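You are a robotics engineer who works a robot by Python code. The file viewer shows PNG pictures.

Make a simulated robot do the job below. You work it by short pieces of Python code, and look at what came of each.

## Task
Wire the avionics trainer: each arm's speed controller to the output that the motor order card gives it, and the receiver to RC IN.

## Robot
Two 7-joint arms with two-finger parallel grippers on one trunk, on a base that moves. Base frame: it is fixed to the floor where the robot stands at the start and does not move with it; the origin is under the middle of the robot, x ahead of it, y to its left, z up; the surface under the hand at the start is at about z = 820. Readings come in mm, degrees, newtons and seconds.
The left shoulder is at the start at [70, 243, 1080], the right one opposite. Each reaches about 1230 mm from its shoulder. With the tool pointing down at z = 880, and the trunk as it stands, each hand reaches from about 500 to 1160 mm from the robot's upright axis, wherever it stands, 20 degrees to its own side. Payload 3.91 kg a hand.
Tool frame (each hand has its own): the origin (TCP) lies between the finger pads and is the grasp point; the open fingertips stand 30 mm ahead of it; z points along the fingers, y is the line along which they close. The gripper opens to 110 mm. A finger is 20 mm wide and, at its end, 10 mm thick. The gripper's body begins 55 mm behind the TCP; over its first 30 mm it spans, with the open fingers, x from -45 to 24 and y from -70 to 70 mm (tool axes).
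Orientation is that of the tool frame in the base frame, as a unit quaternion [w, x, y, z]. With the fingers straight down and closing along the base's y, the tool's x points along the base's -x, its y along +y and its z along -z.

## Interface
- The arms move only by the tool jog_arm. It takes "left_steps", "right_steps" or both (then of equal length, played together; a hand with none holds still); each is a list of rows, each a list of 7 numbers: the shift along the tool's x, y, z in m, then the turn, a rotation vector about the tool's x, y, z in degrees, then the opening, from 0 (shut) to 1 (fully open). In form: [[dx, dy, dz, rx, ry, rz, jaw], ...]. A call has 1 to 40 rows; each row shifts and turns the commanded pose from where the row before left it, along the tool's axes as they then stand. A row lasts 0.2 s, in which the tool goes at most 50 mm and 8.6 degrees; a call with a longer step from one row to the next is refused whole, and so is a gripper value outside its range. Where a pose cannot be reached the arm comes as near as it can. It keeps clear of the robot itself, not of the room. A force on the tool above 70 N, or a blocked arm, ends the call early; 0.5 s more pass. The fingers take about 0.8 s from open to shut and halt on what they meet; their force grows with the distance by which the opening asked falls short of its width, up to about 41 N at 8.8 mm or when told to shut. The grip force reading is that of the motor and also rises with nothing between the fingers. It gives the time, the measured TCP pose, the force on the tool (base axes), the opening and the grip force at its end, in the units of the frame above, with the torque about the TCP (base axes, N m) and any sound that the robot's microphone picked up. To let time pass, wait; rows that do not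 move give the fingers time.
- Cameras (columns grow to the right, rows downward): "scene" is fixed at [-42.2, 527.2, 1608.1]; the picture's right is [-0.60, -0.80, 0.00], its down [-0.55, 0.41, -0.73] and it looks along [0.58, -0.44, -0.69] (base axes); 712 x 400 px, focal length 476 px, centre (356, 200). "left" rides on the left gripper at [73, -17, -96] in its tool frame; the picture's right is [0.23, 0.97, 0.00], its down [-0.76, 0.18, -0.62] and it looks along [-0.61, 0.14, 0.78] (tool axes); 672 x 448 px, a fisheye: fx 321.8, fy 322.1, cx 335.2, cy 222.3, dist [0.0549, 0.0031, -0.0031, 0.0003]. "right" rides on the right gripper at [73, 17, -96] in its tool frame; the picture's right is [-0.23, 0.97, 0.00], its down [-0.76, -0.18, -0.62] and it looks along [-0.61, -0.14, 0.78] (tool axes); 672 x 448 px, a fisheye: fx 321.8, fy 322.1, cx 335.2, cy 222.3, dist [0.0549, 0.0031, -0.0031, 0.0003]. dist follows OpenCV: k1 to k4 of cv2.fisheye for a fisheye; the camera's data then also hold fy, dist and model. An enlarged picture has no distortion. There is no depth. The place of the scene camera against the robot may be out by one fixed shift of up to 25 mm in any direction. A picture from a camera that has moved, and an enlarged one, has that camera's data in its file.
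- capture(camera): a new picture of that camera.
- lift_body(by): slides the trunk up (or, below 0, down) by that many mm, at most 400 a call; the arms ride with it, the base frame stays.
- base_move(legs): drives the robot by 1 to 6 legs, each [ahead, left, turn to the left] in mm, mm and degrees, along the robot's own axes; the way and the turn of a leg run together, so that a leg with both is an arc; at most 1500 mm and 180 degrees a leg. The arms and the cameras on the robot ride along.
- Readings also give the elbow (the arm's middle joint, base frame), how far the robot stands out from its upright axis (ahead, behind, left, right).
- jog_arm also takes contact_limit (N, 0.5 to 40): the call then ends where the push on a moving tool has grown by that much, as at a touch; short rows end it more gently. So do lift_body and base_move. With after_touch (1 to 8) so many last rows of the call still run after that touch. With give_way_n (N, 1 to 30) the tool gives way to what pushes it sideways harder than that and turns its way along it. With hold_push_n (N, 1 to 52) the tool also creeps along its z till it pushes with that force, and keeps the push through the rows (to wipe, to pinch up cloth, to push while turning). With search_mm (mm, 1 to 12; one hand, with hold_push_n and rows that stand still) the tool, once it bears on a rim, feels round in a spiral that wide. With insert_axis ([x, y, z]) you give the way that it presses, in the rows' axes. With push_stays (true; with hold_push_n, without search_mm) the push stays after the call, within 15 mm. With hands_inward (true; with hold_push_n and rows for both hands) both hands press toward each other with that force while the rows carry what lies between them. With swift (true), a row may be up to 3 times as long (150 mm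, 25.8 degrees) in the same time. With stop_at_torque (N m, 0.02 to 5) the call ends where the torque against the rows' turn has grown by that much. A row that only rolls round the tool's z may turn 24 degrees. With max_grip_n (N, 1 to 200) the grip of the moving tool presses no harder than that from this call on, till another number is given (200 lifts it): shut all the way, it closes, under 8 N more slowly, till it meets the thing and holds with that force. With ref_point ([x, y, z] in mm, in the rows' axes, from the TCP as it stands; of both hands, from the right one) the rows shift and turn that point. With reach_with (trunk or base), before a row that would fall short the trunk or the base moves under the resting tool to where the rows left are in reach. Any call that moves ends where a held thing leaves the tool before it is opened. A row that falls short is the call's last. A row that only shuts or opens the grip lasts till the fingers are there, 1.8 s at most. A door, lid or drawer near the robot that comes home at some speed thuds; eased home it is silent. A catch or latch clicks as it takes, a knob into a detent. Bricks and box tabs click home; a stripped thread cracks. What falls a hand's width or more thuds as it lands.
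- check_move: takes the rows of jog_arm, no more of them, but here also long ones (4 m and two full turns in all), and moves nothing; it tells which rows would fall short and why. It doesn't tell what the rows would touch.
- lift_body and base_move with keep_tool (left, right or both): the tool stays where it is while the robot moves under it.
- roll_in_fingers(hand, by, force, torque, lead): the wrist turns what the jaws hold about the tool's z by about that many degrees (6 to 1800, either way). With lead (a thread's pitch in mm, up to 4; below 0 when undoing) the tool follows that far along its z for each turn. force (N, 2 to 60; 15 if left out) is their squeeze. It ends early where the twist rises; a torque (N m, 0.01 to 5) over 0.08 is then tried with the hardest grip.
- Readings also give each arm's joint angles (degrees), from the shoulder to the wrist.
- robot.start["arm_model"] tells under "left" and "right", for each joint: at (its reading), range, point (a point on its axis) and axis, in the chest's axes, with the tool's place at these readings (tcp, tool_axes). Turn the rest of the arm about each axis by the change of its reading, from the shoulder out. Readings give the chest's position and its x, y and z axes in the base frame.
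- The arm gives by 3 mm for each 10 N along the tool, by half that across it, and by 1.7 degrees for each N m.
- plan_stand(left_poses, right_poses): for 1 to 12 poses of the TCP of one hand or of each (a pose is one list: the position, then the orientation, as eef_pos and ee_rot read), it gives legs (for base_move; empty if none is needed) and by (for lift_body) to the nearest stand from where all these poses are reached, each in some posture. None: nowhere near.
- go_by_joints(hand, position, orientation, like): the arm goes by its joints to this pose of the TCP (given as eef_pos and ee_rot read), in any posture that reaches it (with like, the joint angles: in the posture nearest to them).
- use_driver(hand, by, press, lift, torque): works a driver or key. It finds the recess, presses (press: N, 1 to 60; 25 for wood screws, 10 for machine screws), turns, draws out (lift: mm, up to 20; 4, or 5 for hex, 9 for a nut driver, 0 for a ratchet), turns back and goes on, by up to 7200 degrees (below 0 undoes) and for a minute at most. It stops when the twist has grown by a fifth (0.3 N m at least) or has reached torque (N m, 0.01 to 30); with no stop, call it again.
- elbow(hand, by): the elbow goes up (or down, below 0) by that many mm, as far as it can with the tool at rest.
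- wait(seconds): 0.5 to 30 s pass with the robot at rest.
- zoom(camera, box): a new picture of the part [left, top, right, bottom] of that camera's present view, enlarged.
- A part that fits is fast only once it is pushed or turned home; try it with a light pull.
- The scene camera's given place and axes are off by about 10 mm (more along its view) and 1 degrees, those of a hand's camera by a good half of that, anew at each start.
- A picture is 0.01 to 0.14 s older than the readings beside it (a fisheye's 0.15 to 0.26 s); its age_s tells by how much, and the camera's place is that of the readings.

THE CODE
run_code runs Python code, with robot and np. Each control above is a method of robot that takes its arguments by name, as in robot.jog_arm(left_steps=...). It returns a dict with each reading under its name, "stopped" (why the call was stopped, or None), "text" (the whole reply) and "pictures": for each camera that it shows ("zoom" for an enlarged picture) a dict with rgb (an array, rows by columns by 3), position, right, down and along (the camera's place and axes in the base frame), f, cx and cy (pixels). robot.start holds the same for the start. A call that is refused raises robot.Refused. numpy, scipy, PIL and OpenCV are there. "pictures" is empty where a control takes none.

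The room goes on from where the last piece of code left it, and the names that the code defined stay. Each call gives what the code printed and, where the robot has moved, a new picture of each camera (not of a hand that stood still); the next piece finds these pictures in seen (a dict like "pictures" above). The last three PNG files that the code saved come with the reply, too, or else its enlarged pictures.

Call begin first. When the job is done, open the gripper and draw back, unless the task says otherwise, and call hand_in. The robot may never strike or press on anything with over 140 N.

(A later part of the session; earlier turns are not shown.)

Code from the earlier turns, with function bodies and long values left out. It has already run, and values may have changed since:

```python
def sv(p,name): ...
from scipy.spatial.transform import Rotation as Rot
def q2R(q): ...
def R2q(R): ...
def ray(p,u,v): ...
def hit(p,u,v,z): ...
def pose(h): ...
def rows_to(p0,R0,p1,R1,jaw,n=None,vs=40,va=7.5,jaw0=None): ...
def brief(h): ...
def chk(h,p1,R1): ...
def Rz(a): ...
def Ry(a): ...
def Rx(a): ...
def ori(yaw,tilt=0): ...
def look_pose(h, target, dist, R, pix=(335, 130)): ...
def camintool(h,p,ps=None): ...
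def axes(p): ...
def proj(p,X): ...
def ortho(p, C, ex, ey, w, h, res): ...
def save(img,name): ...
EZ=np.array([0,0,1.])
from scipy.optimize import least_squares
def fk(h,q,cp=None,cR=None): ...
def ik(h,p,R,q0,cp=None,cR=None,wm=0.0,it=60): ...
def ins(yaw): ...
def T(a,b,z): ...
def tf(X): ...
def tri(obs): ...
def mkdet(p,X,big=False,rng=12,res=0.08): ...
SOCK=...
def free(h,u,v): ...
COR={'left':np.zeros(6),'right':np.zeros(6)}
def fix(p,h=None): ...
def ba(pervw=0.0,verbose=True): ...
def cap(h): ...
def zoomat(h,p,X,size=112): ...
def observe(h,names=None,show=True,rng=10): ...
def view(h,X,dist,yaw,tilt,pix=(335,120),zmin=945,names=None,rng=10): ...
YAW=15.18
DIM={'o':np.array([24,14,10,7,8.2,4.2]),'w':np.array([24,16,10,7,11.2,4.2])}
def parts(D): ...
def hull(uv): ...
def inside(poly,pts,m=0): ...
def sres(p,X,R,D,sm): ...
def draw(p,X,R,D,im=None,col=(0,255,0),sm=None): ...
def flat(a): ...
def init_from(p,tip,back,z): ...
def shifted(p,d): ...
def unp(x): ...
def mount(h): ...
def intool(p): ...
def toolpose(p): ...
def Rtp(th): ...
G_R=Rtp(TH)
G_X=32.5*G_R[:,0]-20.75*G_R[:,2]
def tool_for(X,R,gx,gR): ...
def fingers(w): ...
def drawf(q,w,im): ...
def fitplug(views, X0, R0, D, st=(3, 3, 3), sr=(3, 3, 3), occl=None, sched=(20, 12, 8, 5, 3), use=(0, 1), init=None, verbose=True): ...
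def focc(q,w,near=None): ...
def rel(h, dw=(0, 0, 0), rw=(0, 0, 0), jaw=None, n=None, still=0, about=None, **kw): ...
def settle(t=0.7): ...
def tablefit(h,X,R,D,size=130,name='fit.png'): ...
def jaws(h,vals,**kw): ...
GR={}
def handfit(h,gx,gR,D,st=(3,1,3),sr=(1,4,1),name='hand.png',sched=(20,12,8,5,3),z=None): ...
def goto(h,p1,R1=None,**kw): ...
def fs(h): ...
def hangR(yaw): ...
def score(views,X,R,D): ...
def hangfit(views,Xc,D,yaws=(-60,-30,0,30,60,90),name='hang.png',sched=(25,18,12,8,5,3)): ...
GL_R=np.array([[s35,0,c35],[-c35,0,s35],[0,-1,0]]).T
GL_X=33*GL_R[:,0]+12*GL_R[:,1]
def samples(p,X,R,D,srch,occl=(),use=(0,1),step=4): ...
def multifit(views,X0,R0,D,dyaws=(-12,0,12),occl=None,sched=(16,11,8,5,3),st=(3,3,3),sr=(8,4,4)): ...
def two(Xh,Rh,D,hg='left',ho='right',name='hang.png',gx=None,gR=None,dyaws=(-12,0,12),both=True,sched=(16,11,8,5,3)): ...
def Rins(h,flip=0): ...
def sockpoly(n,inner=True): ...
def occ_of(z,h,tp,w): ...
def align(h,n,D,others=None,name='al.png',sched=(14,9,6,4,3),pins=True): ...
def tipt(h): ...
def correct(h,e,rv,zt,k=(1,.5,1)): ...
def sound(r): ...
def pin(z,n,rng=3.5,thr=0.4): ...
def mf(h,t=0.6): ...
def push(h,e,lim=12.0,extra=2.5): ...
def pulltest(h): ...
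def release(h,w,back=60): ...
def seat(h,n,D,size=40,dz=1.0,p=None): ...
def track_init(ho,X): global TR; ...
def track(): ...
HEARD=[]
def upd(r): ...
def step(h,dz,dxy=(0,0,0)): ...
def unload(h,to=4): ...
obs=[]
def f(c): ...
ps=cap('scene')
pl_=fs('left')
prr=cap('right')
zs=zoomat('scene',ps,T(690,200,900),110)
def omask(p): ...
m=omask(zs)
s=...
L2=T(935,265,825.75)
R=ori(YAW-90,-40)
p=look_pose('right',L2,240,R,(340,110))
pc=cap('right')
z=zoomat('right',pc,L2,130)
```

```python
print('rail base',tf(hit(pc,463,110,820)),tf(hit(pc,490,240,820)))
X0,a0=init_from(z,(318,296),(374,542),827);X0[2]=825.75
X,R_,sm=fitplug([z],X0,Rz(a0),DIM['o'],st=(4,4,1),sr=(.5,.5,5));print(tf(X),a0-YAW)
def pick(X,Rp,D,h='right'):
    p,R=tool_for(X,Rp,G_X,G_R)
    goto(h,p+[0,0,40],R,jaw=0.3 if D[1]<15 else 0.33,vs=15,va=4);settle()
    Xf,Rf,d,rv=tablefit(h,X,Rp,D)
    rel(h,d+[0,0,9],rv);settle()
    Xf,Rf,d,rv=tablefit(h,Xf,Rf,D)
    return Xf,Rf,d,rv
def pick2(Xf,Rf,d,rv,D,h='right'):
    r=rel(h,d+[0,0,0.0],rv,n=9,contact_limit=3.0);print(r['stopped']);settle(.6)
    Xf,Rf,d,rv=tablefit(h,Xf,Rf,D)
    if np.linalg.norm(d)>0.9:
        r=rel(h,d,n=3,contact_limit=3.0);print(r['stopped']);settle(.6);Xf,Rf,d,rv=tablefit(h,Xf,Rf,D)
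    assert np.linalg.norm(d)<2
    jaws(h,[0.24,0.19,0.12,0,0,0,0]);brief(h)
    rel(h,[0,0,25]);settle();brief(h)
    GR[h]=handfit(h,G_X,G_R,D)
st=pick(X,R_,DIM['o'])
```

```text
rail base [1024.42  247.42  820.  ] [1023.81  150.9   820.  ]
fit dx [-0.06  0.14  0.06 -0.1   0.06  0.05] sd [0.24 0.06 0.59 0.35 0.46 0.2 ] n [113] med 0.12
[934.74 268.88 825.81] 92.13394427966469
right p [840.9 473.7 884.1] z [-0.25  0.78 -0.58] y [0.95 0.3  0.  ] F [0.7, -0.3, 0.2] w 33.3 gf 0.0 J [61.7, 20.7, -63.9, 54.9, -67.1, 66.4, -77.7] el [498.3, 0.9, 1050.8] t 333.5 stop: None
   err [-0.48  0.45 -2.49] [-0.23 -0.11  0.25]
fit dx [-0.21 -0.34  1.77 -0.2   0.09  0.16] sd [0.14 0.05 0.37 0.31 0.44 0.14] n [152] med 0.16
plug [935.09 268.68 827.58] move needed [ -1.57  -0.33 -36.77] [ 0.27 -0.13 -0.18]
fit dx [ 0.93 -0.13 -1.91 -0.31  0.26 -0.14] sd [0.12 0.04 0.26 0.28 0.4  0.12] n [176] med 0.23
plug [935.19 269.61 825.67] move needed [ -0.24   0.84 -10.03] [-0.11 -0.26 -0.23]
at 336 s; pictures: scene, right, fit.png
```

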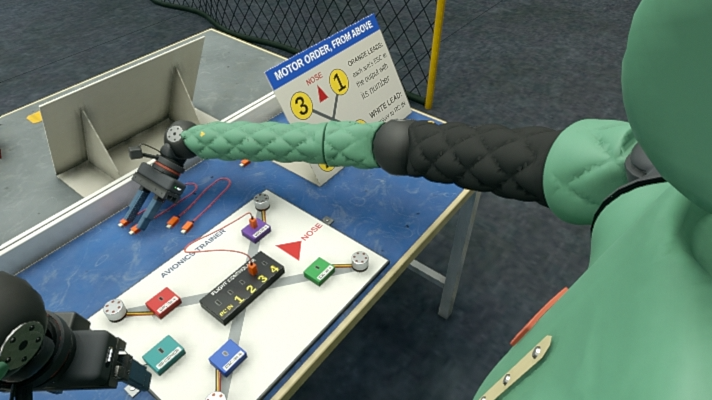

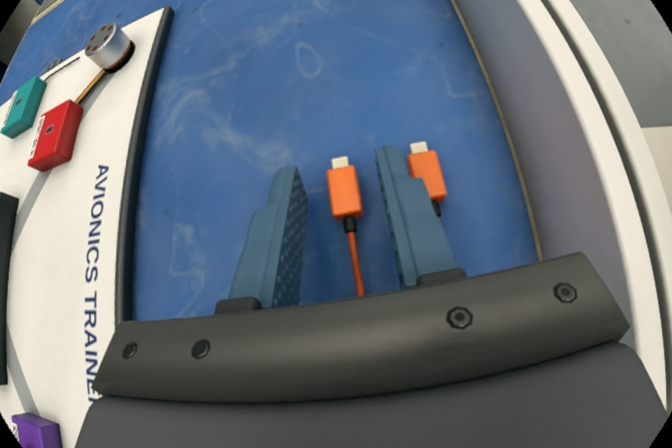

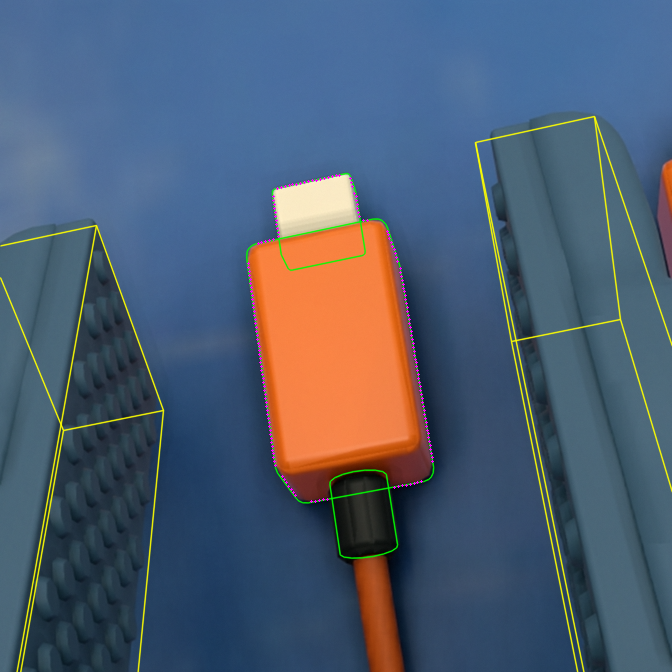

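```python
pick2(*st,DIM['o'])
goto('right',T(925,260,1000),ori(YAW-90,-30),vs=15,va=3)
goto('right',T(925,300,1130),ori(YAW-90,-15),vs=12,va=3)
goto('right',T(925,290,1250),ori(YAW-90,-10),vs=8,va=3)
settle(2)
```

```text
None
fit dx [-1.1   0.94  1.99  0.06  0.    0.04] sd [0.14 0.04 0.26 0.28 0.37 0.1 ] n [191] med 0.20
plug [934.28 268.49 827.65] move needed [0.04 1.76 0.65] [-0.16 -0.4   0.3 ]
None
fit dx [ 0.13 -0.48 -2.11  0.07  0.01  0.05] sd [0.11 0.03 0.22 0.26 0.37 0.11] n [190] med 0.16
plug [934.78 268.63 825.55] move needed [ 0.99 -0.38 -0.32] [-0.25 -0.19  0.31]
right p [838.6 474.  849. ] z [-0.24  0.79 -0.57] y [0.96 0.3  0.01] F [0.9, 1.6, 3.4] w 12.7 gf 36.9 J [59.8, 19.7, -63.5, 52.6, -67.0, 65.2, -80.8] el [492.9, 8.5, 1036.0] t 343.0 stop: None
right p [840.8 474.4 873.2] z [-0.24  0.79 -0.57] y [0.96 0.3  0.01] F [0.3, 0.3, 1.0] w 12.7 gf 36.8 J [60.8, 20.6, -63.6, 54.9, -67.2, 65.4, -78.4] el [492.9, -0.5, 1044.8] t 344.9 stop: None
fit dx [-0.21 -0.52 -1.34  0.84 -0.1   0.37] sd [0.12 0.04 0.24 0.4  0.49 0.13] n [97] med 0.13
in tool [ 0.43  0.52 39.13] a [ 0.575 -0.006  0.818] theta 35.1
right p [823.2 494.2 999.9] z [-0.13  0.48 -0.87] y [ 0.96  0.27 -0.  ] F [0.0, 0.8, -0.1] w 12.7 gf 36.3 J [75.9, 22.4, -76.4, 66.7, -82.6, 72.2, -51.4] el [536.5, -0.4, 1165.6] t 347.3 stop: None
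   err [-1.44  1.06 -0.1 ] [-0.4   0.02  0.24]
right p [ 814.8  532.8 1129. ] z [-0.06  0.25 -0.97] y [0.97 0.26 0.  ] F [-0.1, -0.5, -0.3] w 12.7 gf 36.4 J [88.7, 16.8, -82.1, 64.6, -84.6, 84.7, -43.0] el [552.5, 58.9, 1269.5] t 350.2 stop: None
   err [ 0.63  1.05 -1.  ] [-0.06 -0.19 -0.12]
right p [ 815.4  520.9 1251.8] z [-0.04  0.18 -0.98] y [0.97 0.26 0.  ] F [0.0, 0.1, -0.1] w 12.7 gf 36.2 J [96.3, 15.3, -81.2, 61.6, -82.7, 93.8, -42.8] el [545.0, 65.8, 1340.9] t 353.9 stop: None
   err [-1.39 -1.19  1.8 ] [ 0.65 -0.1  -0.02]
at 356 s; pictures: scene, right, fit.png, hand.png
```

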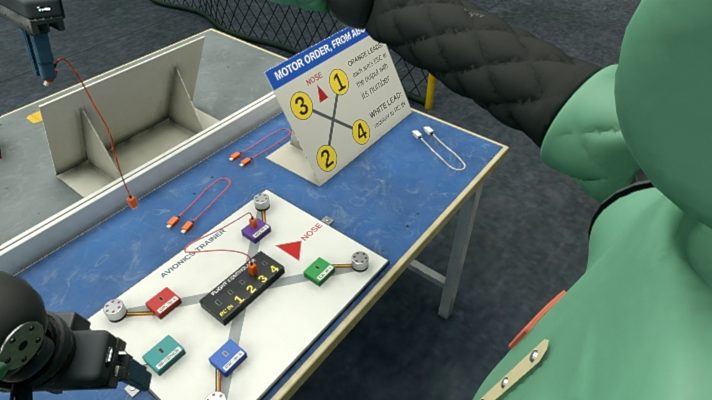

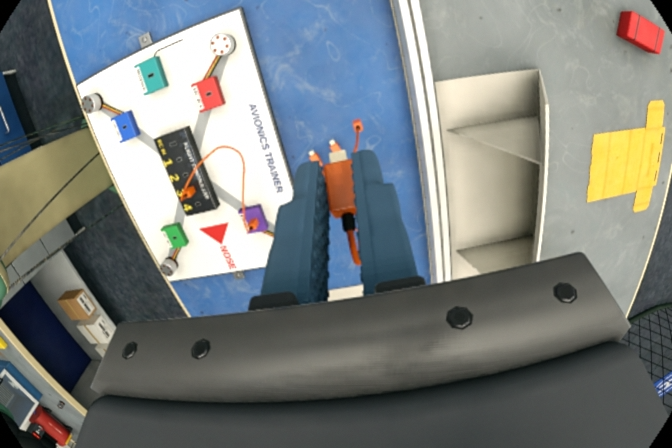

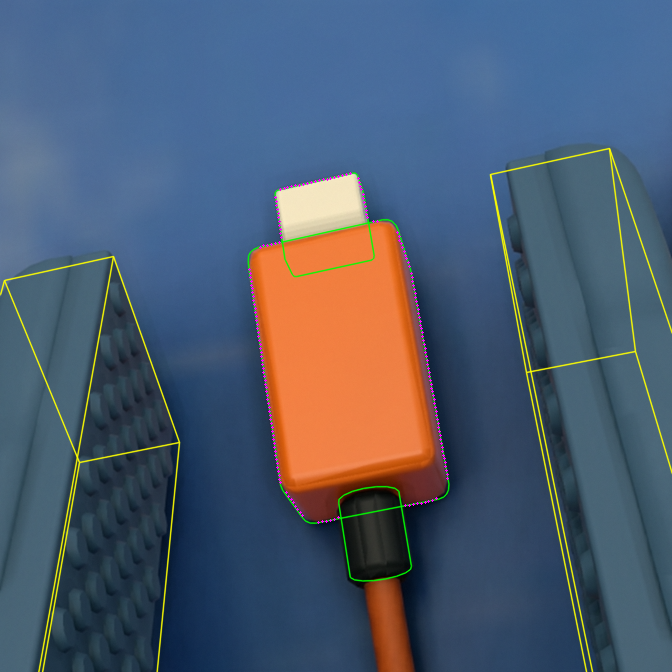

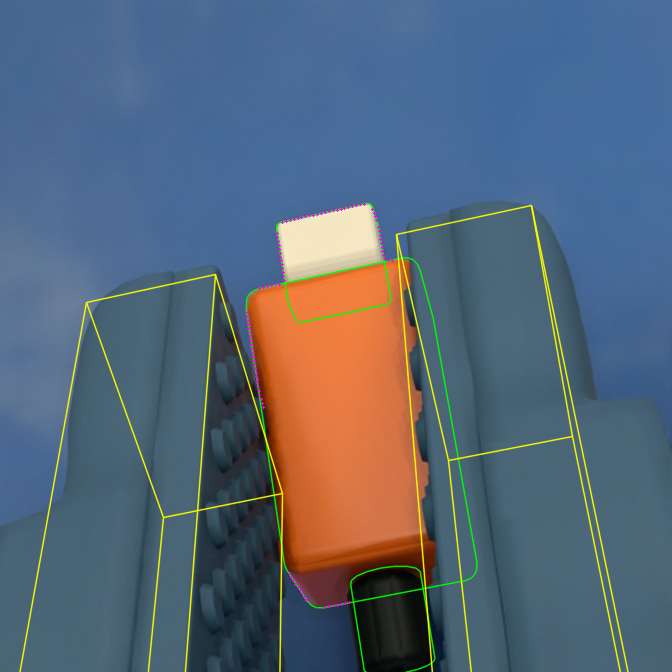

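```python
goto('right',T(900,290,1345),ori(YAW-90,-10),vs=12)
goto('right',T(640,310,1345),ori(YAW-90,-10),vs=10)
def prehang(off=(4,-48,-364),yaw=-45,ho='right',hg='left'):
    Xe=pose(ho)[0]+T(*off);Rh0=hangR(yaw);p,R=tool_for(Xe,Rh0,GL_X,GL_R)
    goto(hg,p-75*Rh0[:,1],R,jaw=0.55,vs=25);settle(4)
    z=zoomat(hg,cap(hg),Xe+12*EZ,112);zr=zoomat(ho,cap(ho),Xe+12*EZ,60)
    save(np.hstack([z['rgb'],zr['rgb']]),'pre.png');return z,zr,Xe
z,zr,Xe=prehang()
```

```text
right p [ 792.5  515.8 1342.9] z [-0.04  0.16 -0.99] y [0.97 0.26 0.  ] F [-0.3, 0.1, 0.0] w 12.7 gf 35.9 J [101.4, 14.9, -79.4, 61.5, -80.2, 99.4, -40.9] el [537.9, 67.5, 1391.9] t 358.0 stop: None
   err [-0.16  0.25 -2.1 ] [-0.41 -0.15 -0.1 ]
right p [ 538.2  465.2 1348.4] z [-0.05  0.17 -0.98] y [ 0.96  0.26 -0.01] F [0.3, 0.7, 0.5] w 12.7 gf 36.4 J [101.8, 27.5, -75.4, 103.0, -72.9, 96.7, -10.9] el [533.4, -48.8, 1392.8] t 363.8 stop: None
   err [ 1.71 -1.57  3.4 ] [-0.06  0.29  0.09]
left p [ 482.9  463.  1018.1] z [ 0.49 -0.29 -0.82] y [ 0.5   0.87 -0.  ] F [-0.4, 0.6, 0.3] w 60.8 gf 0.0 J [72.0, 47.2, -83.4, 130.9, 53.3, -65.7, 42.4] el [156.0, 964.4, 1162.3] t 366.9 stop: None
   err [ 3.75 -0.19  0.7 ] [-0.1   0.22 -0.12]
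at 371 s; pictures: scene, right, left, pre.png
```

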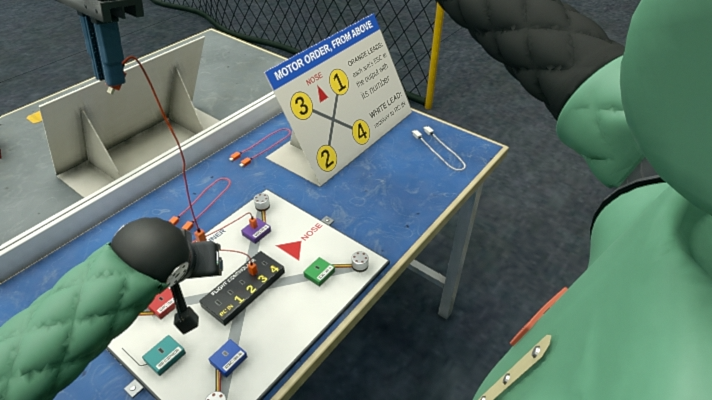

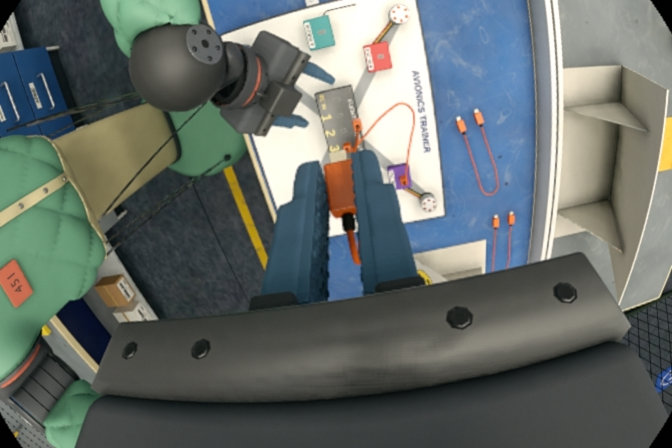

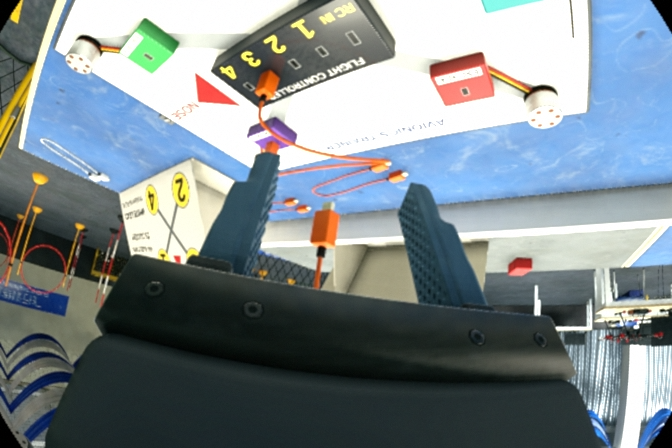

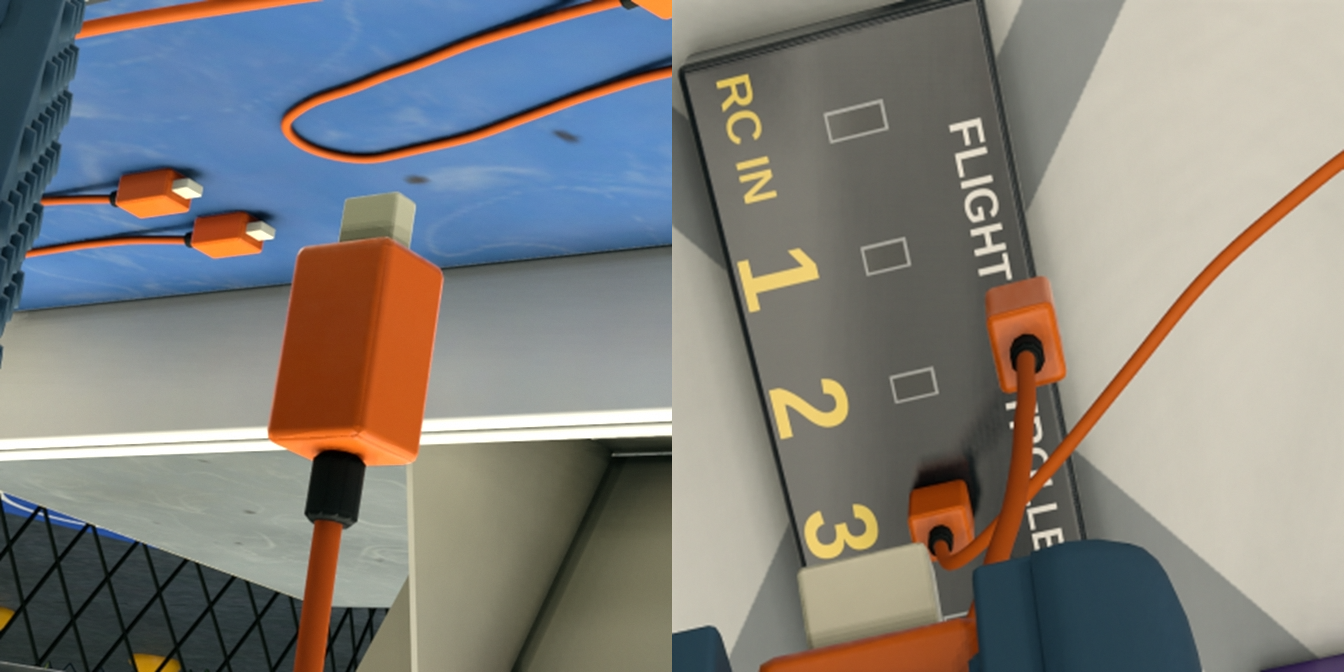

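```python
Xc,e=tri([(z,356,350),(zr,353,335)]);print(tf(Xc),e)
Xh,Rh,yw=hangfit([z,zr],Xc,DIM['o'],yaws=(-105,-90,-75,-15,0,15))
```

```text
[647.93 261.18 996.79] [0.839077891994051, 0.8390778919940716]
fit dx [ 0.   -0.   -0.    0.06  0.   -0.01] sd [0.05 0.08 0.08 0.89 0.28 0.3 ] n [160, 44] med 0.50
score 127 X [648.24 259.97 985.03] a [-0.01  0.01 -1.  ] yaw -87.5
at 371 s; pictures: hang.png
```

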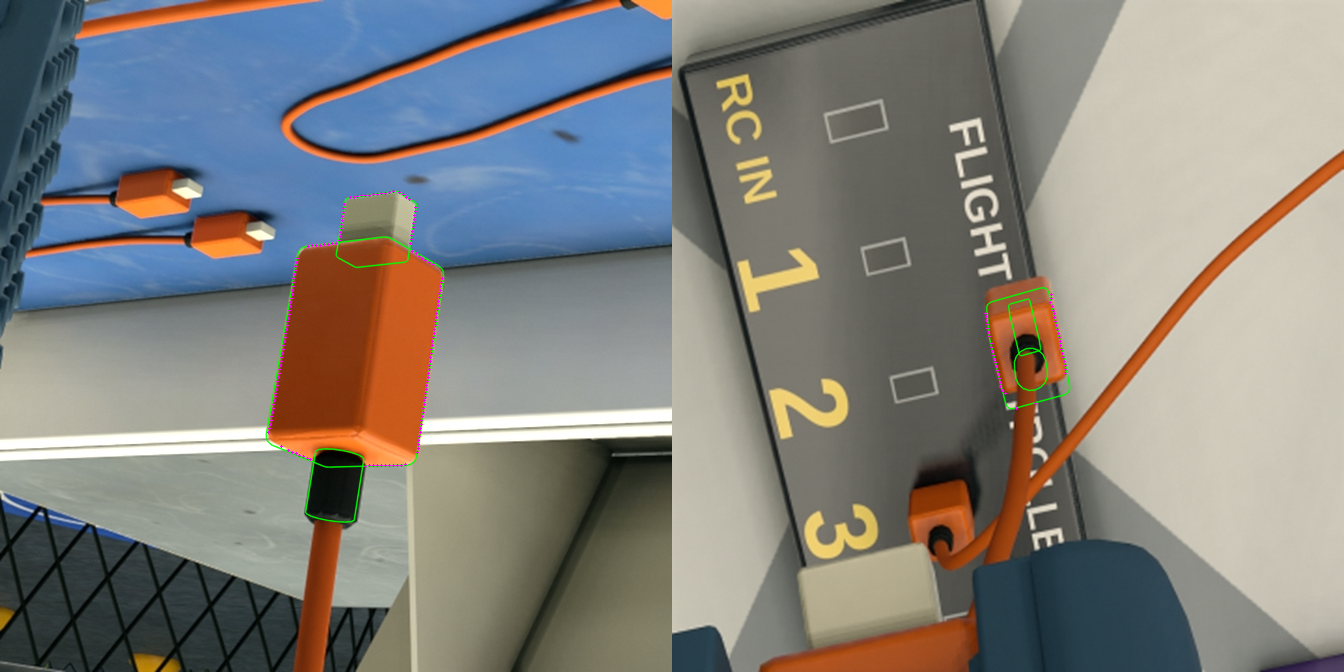

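```python
def approach(Xh,yw,D,hg='left',ho='right'):
    Rh0=hangR(yw);p,R=tool_for(Xh,Rh0,GL_X,GL_R)
    goto(hg,p-70*Rh0[:,1],R,jaw=0.5,vs=15,va=5)
    goto(hg,p-35*Rh0[:,1],R,jaw=0.45,vs=10);settle(1)
    X,R,d,rv=two(Xh,Rh0,D,hg,ho,dyaws=(-8,0,8))
    t,Rt=pose(hg);yaw=(np.degrees(np.arctan2(R[1,1],R[0,1]))-YAW)
    p,Rg=tool_for(X,hangR(yaw),GL_X,GL_R)
    rel(hg,p-t,np.degrees(Rot.from_matrix(Rg@Rt.T).as_rotvec()),jaw=0.35,n=8);settle(1)
    X,R,d,rv=two(X,hangR(yaw),D,hg,ho,dyaws=(-4,0,4),both=False)
    return X,R
def grab(X,D,hg='left',ho='right',want=None):
    t,Rt=pose(hg)
    z=zoomat(hg,cap(hg),X+12*EZ,112);t,Rt=toolpose(z);d=X-t-Rt@(GL_X if want is None else want);print('d',d)
    assert np.linalg.norm(d)<6
    if np.linalg.norm(d)>1: rel(hg,d,n=2);settle(0.5)
    jaws(hg,[0.26,0.18,0.08,0,0,0,0]);settle(0.6);brief(hg)
    GR[hg]=handfit(hg,GL_X,GL_R,D,st=(3,3,1),sr=(.5,.5,3))
Xh,Rh=approach(Xh,-88,DIM['o'])
```

```text
left p [ 533.4  499.1 1018.4] z [ 0.17 -0.55 -0.82] y [0.95 0.3  0.  ] F [-0.2, 0.2, 0.2] w 54.9 gf 0.1 J [76.2, 48.4, -84.3, 115.7, 93.2, -57.0, -24.7] el [153.3, 969.8, 1191.5] t 373.1 stop: None
   err [0.07 0.11 0.37] [-0.05 -0.04  0.31]
left p [ 541.4  464.7 1018.6] z [ 0.17 -0.55 -0.82] y [0.96 0.29 0.  ] F [0.1, -0.4, 0.6] w 49.9 gf 0.1 J [76.3, 44.8, -84.4, 115.0, 91.0, -57.2, -21.9] el [182.6, 950.4, 1184.8] t 374.3 stop: None
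   err [-2.27 -0.85  0.57] [ 0.15 -0.18 -0.23]
inliers 128 of [151, 14]
X [645.52 261.22 984.84] a [ 0.   -0.05 -1.  ] yaw -83.0 in tool [-16.61   0.18  52.12] need [  7.78 -28.93  -0.83] [-2.75 -0.71  5.36]
inliers 168 of [205]
X [644.14 261.87 983.99] a [ 0.   -0.01 -1.  ] yaw -90.3 in tool [10.34 -0.86 32.33] need [-0.22  2.21  0.49] [-0.42 -0.29 -7.42]
at 379 s; pictures: scene, left, hang.png
```

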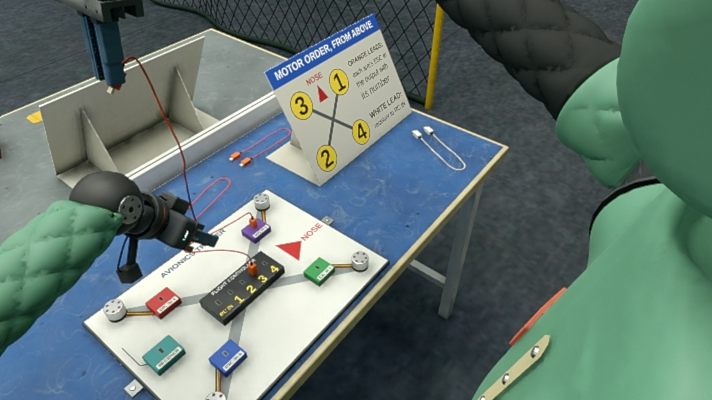

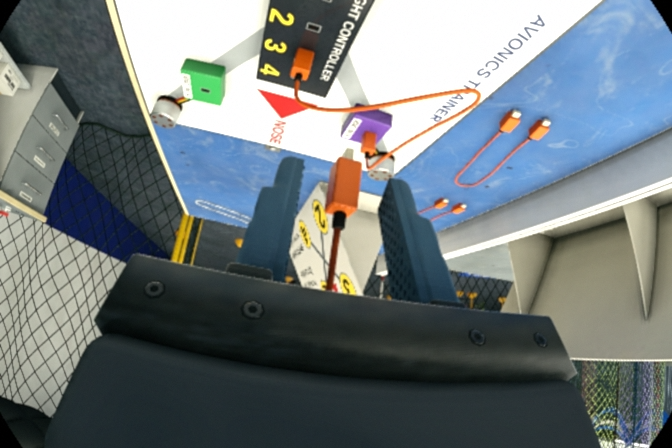

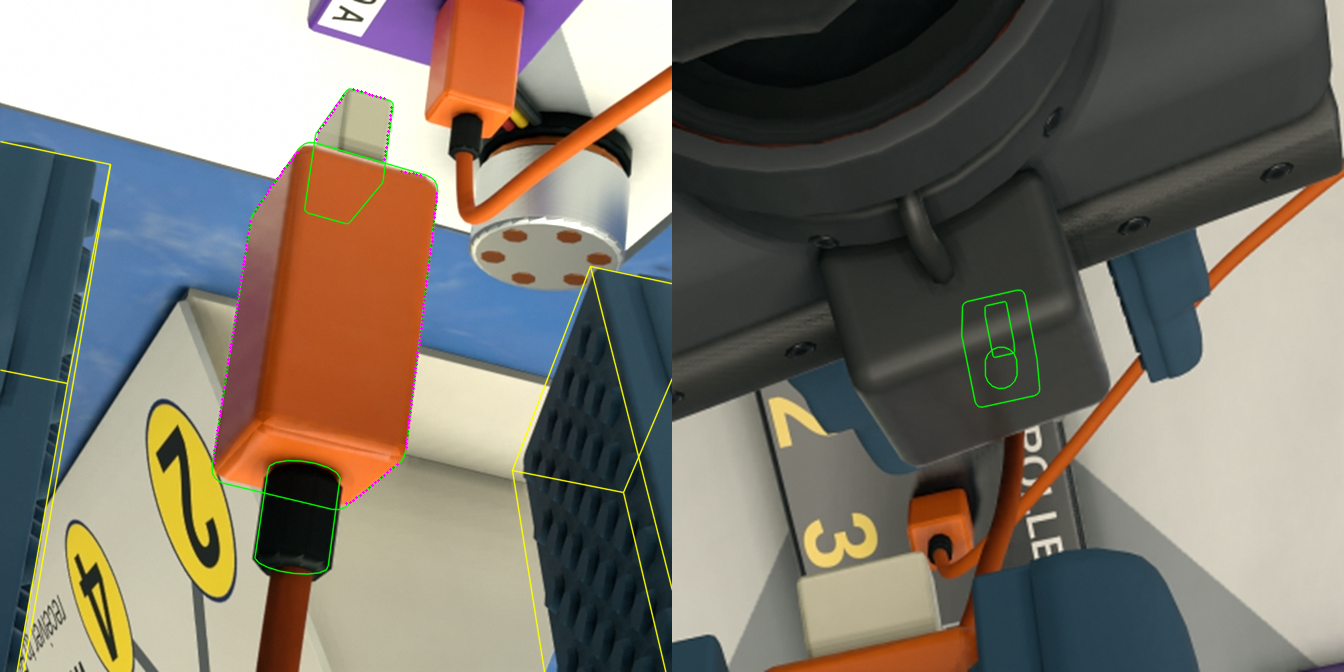

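```python
rel('left',[0,0,0],[0,0,-6],about=GL_X,n=3);settle(.6)
grab(Xh,DIM['o'])
goto('right',T(670,300,1270),ori(YAW-90,-10),vs=15)
def hover(h,n,dz,off=(0,0,0),**kw):
    R=Rins(h);return goto(h,SOCK[n]+T(off[0],off[1],dz)-R@GR[h][0],R,**kw)
hover('left','o2',115,(-20,90),vs=12,va=5)
goto('right',T(710,300,1220),ori(YAW-170,0),vs=15,va=6)
goto('right',T(720,310,1150),ori(YAW-230,15),vs=15,va=6)
hover('right','R',170,vs=15,va=5)
hover('left','o2',85,(-40,110),vs=12,va=5)
hover('right','R',90,vs=12,va=5);settle()
```

```text
d [-1.99  3.42 -0.16]
left p [ 551.4  436.7 1017.5] z [ 0.16 -0.55 -0.82] y [ 0.96  0.28 -0.  ] F [0.4, 0.5, 0.6] w 10.7 gf 40.6 J [76.3, 41.7, -84.7, 113.7, 90.3, -57.4, -20.3] el [204.2, 933.1, 1185.2] t 386.2 stop: None
fit dx [ 0.95  3.33 -0.16 -0.13 -0.02 -0.69] sd [0.25 0.44 0.07 0.41 0.37 0.57] n [60] med 0.38
in tool [ 6.91  0.16 36.61] a [ 0.583 -0.     0.812] theta 35.7
right p [ 569.3  463.6 1269.7] z [-0.05  0.17 -0.98] y [ 0.97  0.26 -0.  ] F [0.5, -1.2, 0.0] w 12.7 gf 36.3 J [96.9, 28.7, -78.4, 103.8, -78.5, 92.8, -13.5] el [535.4, -57.6, 1345.9] t 387.8 stop: None
   err [ 1.23 -1.37 -0.3 ] [0.22 0.09 0.  ]
left p [ 476.9  456.2 1001.5] z [ 0.57  0.15 -0.81] y [-0.26  0.97 -0.  ] F [0.2, 1.0, 0.1] w 10.7 gf 41.2 J [68.3, 37.2, -83.4, 131.9, 35.8, -96.9, 88.7] el [218.9, 900.9, 1117.8] t 392.3 stop: None
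   err [-1.34  0.75 -1.1 ] [ 0.02 -0.52  0.04]
right p [ 605.9  474.2 1220. ] z [ 0. -0. -1.] y [ 0.43 -0.9   0.  ] F [0.6, 0.0, 0.5] w 12.7 gf 36.4 J [100.2, 25.2, -88.3, 98.2, -80.6, 94.4, 63.1] el [540.6, -24.7, 1370.8] t 395.5 stop: None
   err [-0.77 -1.25  0.  ] [-0.09 -0.14  0.  ]
right p [ 612.9  488.3 1151.2] z [-0.22  0.15 -0.97] y [-0.57 -0.82  0.  ] F [0.8, 0.6, 0.4] w 12.7 gf 36.0 J [94.7, 26.3, -90.0, 94.6, -72.7, 84.5, 117.6] el [546.5, -33.8, 1323.1] t 398.2 stop: None
   err [-0.8   0.58  1.2 ] [ 0.03  0.18 -0.17]
right p [ 603.9  497.5 1051.6] z [-0.17  0.55 -0.82] y [-0.96 -0.28  0.01] F [-0.1, 0.3, -0.5] w 12.7 gf 36.0 J [83.7, 33.5, -89.3, 102.1, -80.0, 56.2, 151.9] el [529.7, -102.0, 1233.5] t 401.1 stop: None
   err [ 0.61 -0.13 -0.48] [0.27 0.16 0.5 ]
left p [453.5 470.1 973.3] z [ 0.56  0.15 -0.82] y [-0.26  0.97  0.  ] F [-0.5, -0.2, 0.3] w 10.7 gf 40.9 J [66.4, 39.9, -85.8, 133.6, 33.3, -95.0, 89.5] el [195.3, 917.0, 1110.3] t 402.3 stop: None
   err [-0.2   0.59  0.7 ] [-0.1   0.34  0.03]
right p [603.3 497.1 969.9] z [-0.16  0.55 -0.82] y [-0.96 -0.28  0.01] F [-0.2, -0.3, -0.9] w 12.7 gf 36.6 J [79.7, 32.9, -92.6, 100.6, -84.0, 51.7, 150.7] el [528.3, -97.9, 1198.5] t 404.2 stop: None
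   err [ 0.01 -0.53 -2.18] [-0.21 -0.12  0.1 ]
at 405 s; pictures: scene, right, left, hand.png
```

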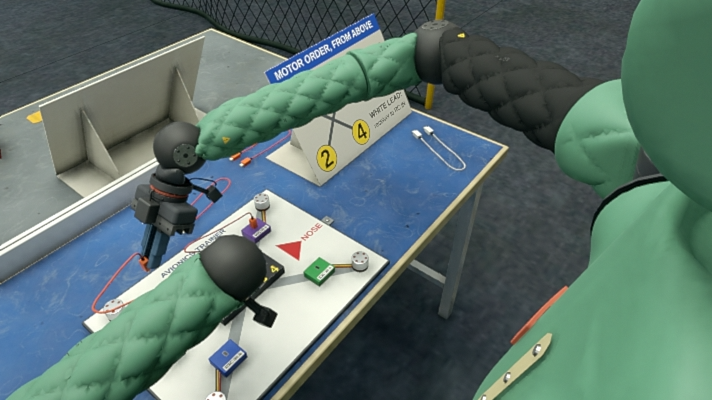

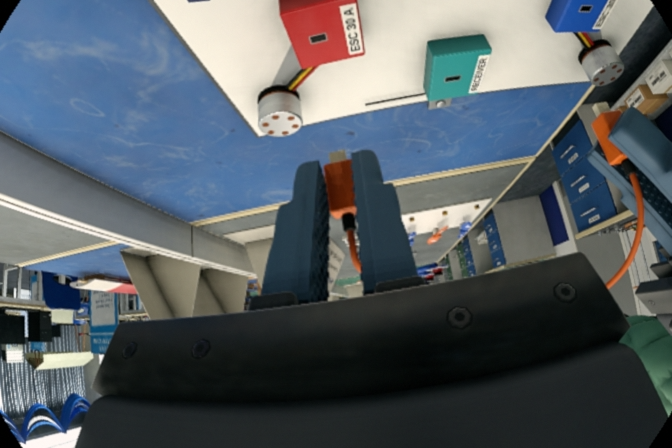

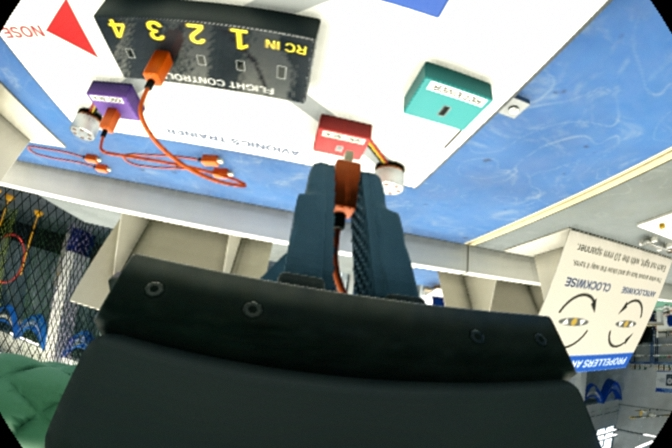

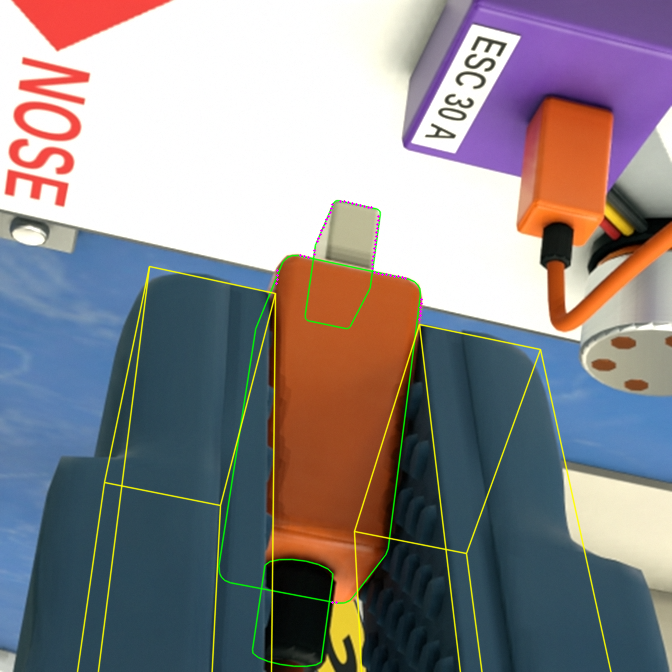

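```python
hover('left','o2',105,(-40,100),vs=12,va=5)
hover('right','R',40,vs=12);hover('right','R',15,vs=8);settle()
e,rv,g=align('right','R',DIM['o'])
```

```text
left p [456.4 460.2 992.5] z [ 0.56  0.15 -0.81] y [-0.26  0.97  0.  ] F [0.7, 0.2, -0.5] w 10.7 gf 40.9 J [67.4, 38.4, -84.6, 133.9, 34.7, -97.3, 89.7] el [208.8, 909.1, 1113.9] t 405.6 stop: None
   err [ 0.08  0.34 -0.1 ] [0.15 0.12 0.1 ]
right p [603.6 498.9 922.8] z [-0.16  0.55 -0.82] y [-0.96 -0.27  0.01] F [0.8, -0.2, -0.4] w 12.7 gf 36.5 J [76.8, 32.3, -93.8, 98.8, -86.1, 49.4, 149.7] el [524.7, -92.2, 1171.6] t 406.8 stop: None
   err [0.31 1.27 0.72] [-0.09 -0.09 -0.5 ]
right p [604.9 494.2 897. ] z [-0.16  0.55 -0.82] y [-0.96 -0.27  0.  ] F [-0.1, 1.0, 0.0] w 12.7 gf 36.0 J [75.5, 32.0, -94.7, 97.6, -86.2, 48.2, 147.8] el [522.4, -91.1, 1160.0] t 408.1 stop: None
   err [ 1.61 -3.43 -0.08] [-0.13 -0.14 -0.08]
pin right R shift [ 0.06 -0.31 -0.54] score 0.85
pin left R shift [-0.26  0.1  -0.3 ] score 0.94
fit dx [-0.79 -0.15  1.52  0.22 -0.7   0.5 ] sd [0.05 0.03 0.05 0.52 0.22 0.21] n [81, 60] med 0.45
tip-socket (e1,e2,z) [ 0.39 -2.35  7.13] turn needed (e1,e2,z) [0.71 0.65 0.23] in tool [ 1.21  0.7  37.61] theta 35.8
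at 409 s; pictures: scene, right, left, al.png
```

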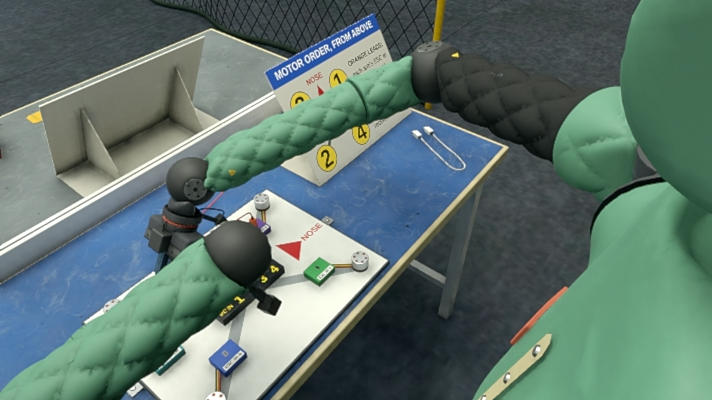

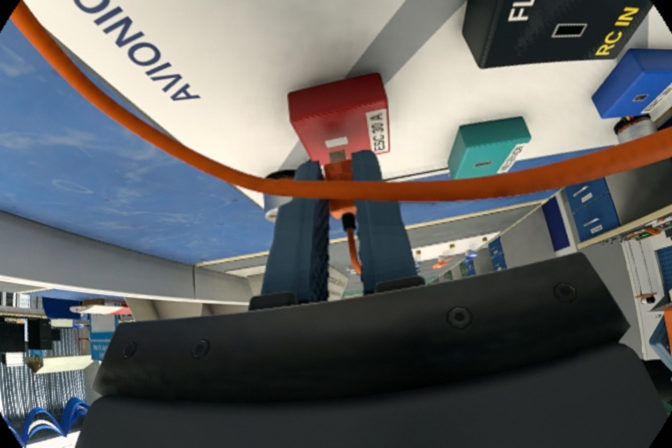

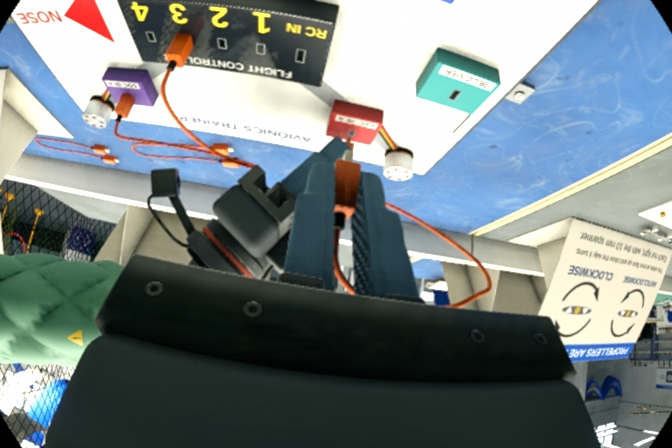

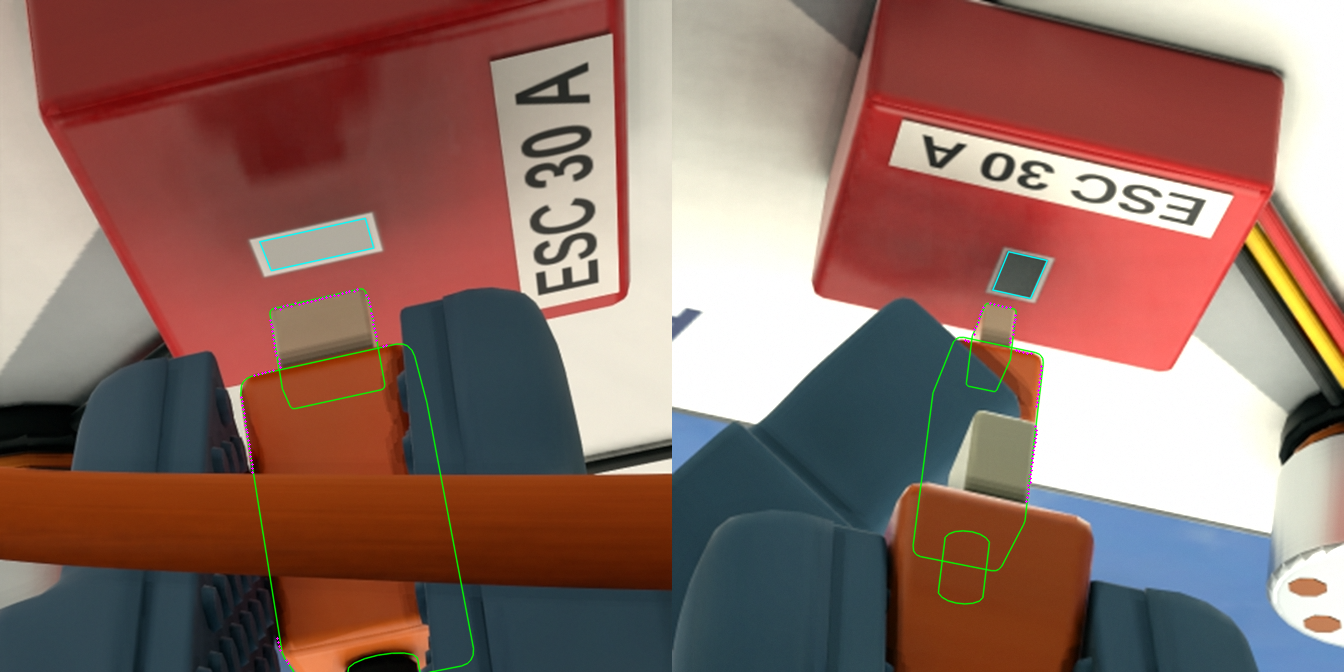

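```python
def push(h,e,lim=16.0,extra=5.5):
    depth=e[2]+7+extra;z0=pose(h)[0][2];n0=len(HEARD)
    r=rel(h,[-e[0]*.7,-e[1]*.7,-1.5],n=3,contact_limit=lim)
    r=rel(h,[0,0,-(depth-1.5)],n=int(depth*1.3),contact_limit=lim);st=r['stopped']
    F=mf(h);print('push',st,HEARD[n0:],'sank %.1f of %.1f'%(z0-pose(h)[0][2],e[2]+7),'F',tf(F))
    if any('snap' in x[1] for x in HEARD[n0:]):
        for i in range(5):
            if F[2]>13: break
            F=step(h,-1.2,[F[0]*.05,F[1]*.05,0]);print()
        return True
    return False
def fine(h,n,D,e,rv,g,k=(.7,.5,.5),tol=0.6,**kw):
    for i in range(3):
        GR[h]=(g[0],GR[h][1])
        correct(h,e,rv if i==0 else rv*0.5,3.5,k)
        e,rv,g=align(h,n,D,**kw)
        if np.hypot(*e[:2])<tol: break
    return e,rv,g
e,rv,g=fine('right','R',DIM['o'],e,rv,g)
if np.hypot(*e[:2])<0.7: ok=push('right',e)
z=zoomat('left',cap('left'),SOCK['R']+[0,0,8],50);save(z['rgb'],'zl.png')
```

```text
pin right R shift [-0.52 -0.14 -0.08] score 0.78
pin left R shift [-0.27  0.16 -0.28] score 0.84
fit dx [ 0.38  0.14 -0.89 -0.02 -0.09  0.74] sd [0.04 0.03 0.05 0.58 0.21 0.27] n [82, 70] med 0.31
tip-socket (e1,e2,z) [0.08 0.75 4.26] turn needed (e1,e2,z) [-0.57  0.34 -0.19] in tool [ 0.7   0.54 38.43] theta 35.2
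pin right R shift [-0.27 -0.38 -0.59] score 0.67
pin left R shift [-0.26  0.14 -0.28] score 0.84
fit dx [ 0.21 -0.    0.21  0.6  -0.34  0.55] sd [0.05 0.04 0.07 0.7  0.26 0.29] n [81, 70] med 0.30
tip-socket (e1,e2,z) [ 0.72 -0.22  2.86] turn needed (e1,e2,z) [-0.36  0.21  0.47] in tool [ 0.99  0.55 38.49] theta 35.5
pin right R shift [0.28 0.22 0.31] score 0.74
pin left R shift [-0.27  0.12 -0.3 ] score 0.85
fit dx [-0.31 -0.17  1.18  0.23  0.06  0.7 ] sd [0.05 0.03 0.07 0.66 0.22 0.28] n [77, 50] med 0.28
tip-socket (e1,e2,z) [-0.24 -0.3   2.89] turn needed (e1,e2,z) [-0.73  0.37  0.18] in tool [ 1.78  0.74 37.56] theta 35.1
  >> heard: snap
push None [(418.3, 'heard: snap')] sank 11.2 of 9.9 F [-0.72 -0.51 10.38]
dz -1.2 z 880.7 F [-1.   -1.21 12.58] 
dz -1.2 z 880.7 F [ 0.64  0.63 14.78]
at 421 s; pictures: scene, right, al.png, zl.png
```

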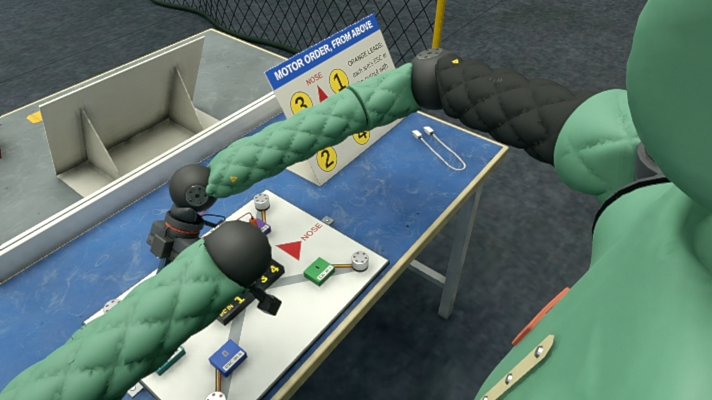

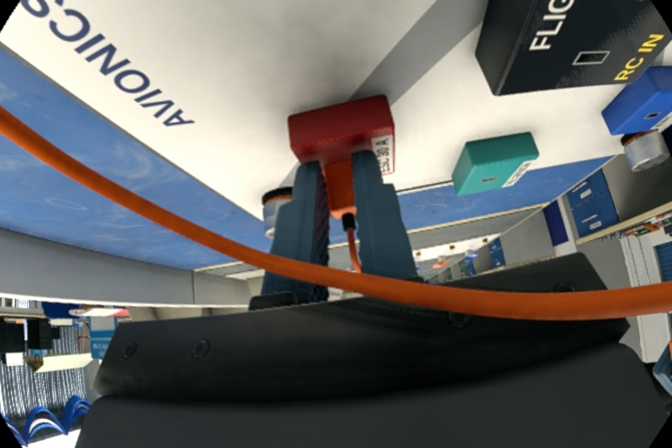

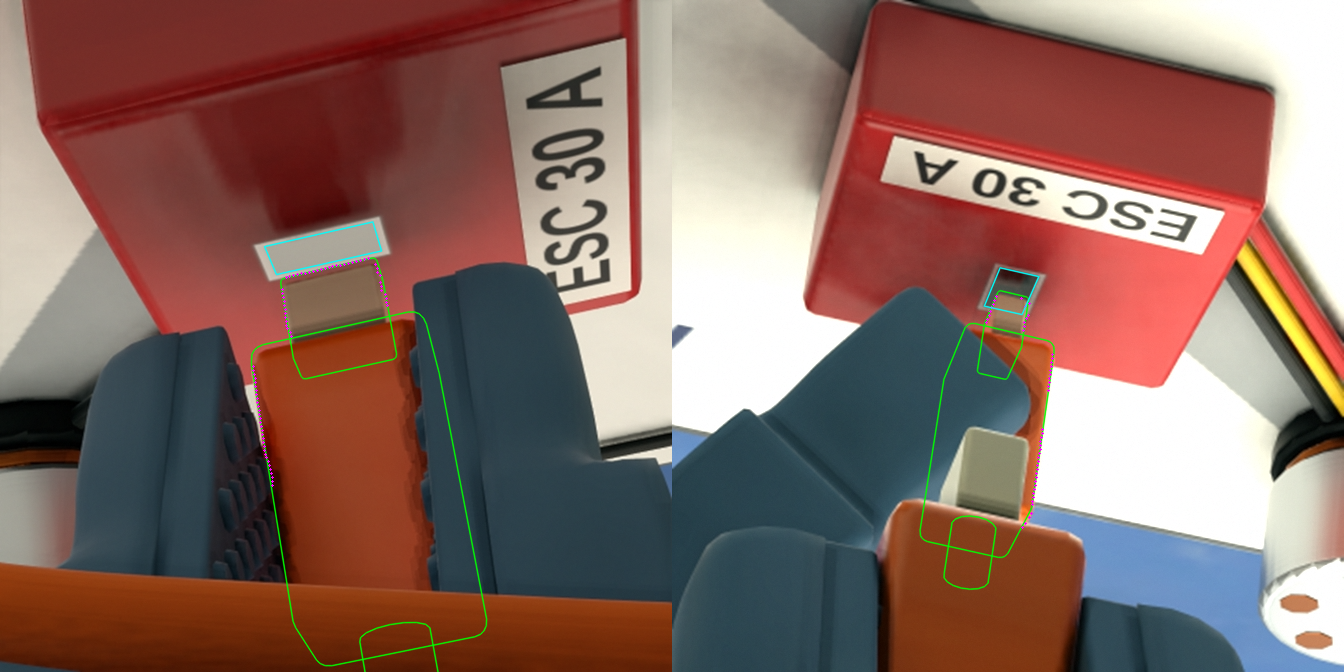

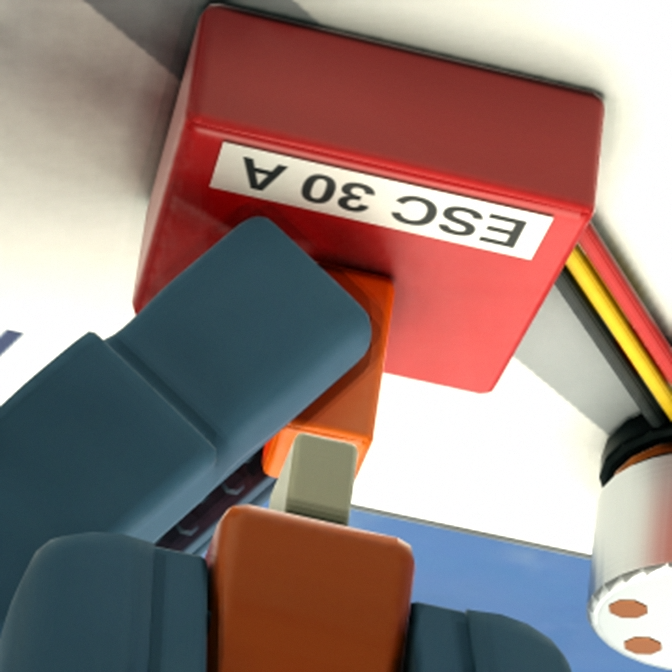

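```python
unload('right');release('right',0.28,back=35)
p,R=pose('right');goto('right',p+[0,0,90],R,vs=12)
goto('right',T(690,40,1080),ori(YAW+95,15),jaw=0.8,vs=25);settle()
```

```text
dz 3.0 z 880.7 F [-1.35 -0.65 10.48] 
dz 1.944 z 880.8 F [-0.34 -0.57  6.09] 
dz 0.6269999999999999 z 880.9 F [ 0.35 -0.41  3.68] 
right p [608.3 478.3 908. ] z [-0.17  0.56 -0.81] y [-0.96 -0.28  0.01] F [-0.3, -0.5, 1.1] w 30.7 gf 0.0 J [75.5, 34.0, -93.6, 98.7, -84.9, 49.1, 146.5] el [516.8, -111.2, 1163.4] t 428.6 stop: None
   err [-0.48 -0.75 -1.3 ] [0. 0. 0.]
right p [608.3 477.7 999.2] z [-0.17  0.56 -0.81] y [-0.96 -0.28  0.01] F [-0.7, -0.2, -0.4] w 30.7 gf 0.0 J [80.4, 35.2, -90.5, 102.0, -81.9, 53.9, 149.6] el [526.6, -118.2, 1204.6] t 430.7 stop: None
   err [ 0.  -0.6  1.2] [-0.01  0.05 -0.15]
right p [ 658.8  219.  1078.4] z [-0.1   0.24 -0.96] y [-0.94 -0.35  0.01] F [-0.8, 0.8, -0.4] w 87.6 gf 0.1 J [91.9, 54.4, -93.4, 108.4, -79.3, 76.6, 137.0] el [449.8, -280.2, 1288.0] t 433.4 stop: None
   err [ 3.35 -0.28 -1.6 ] [0.08 0.63 0.11]
at 434 s; pictures: scene, right
```

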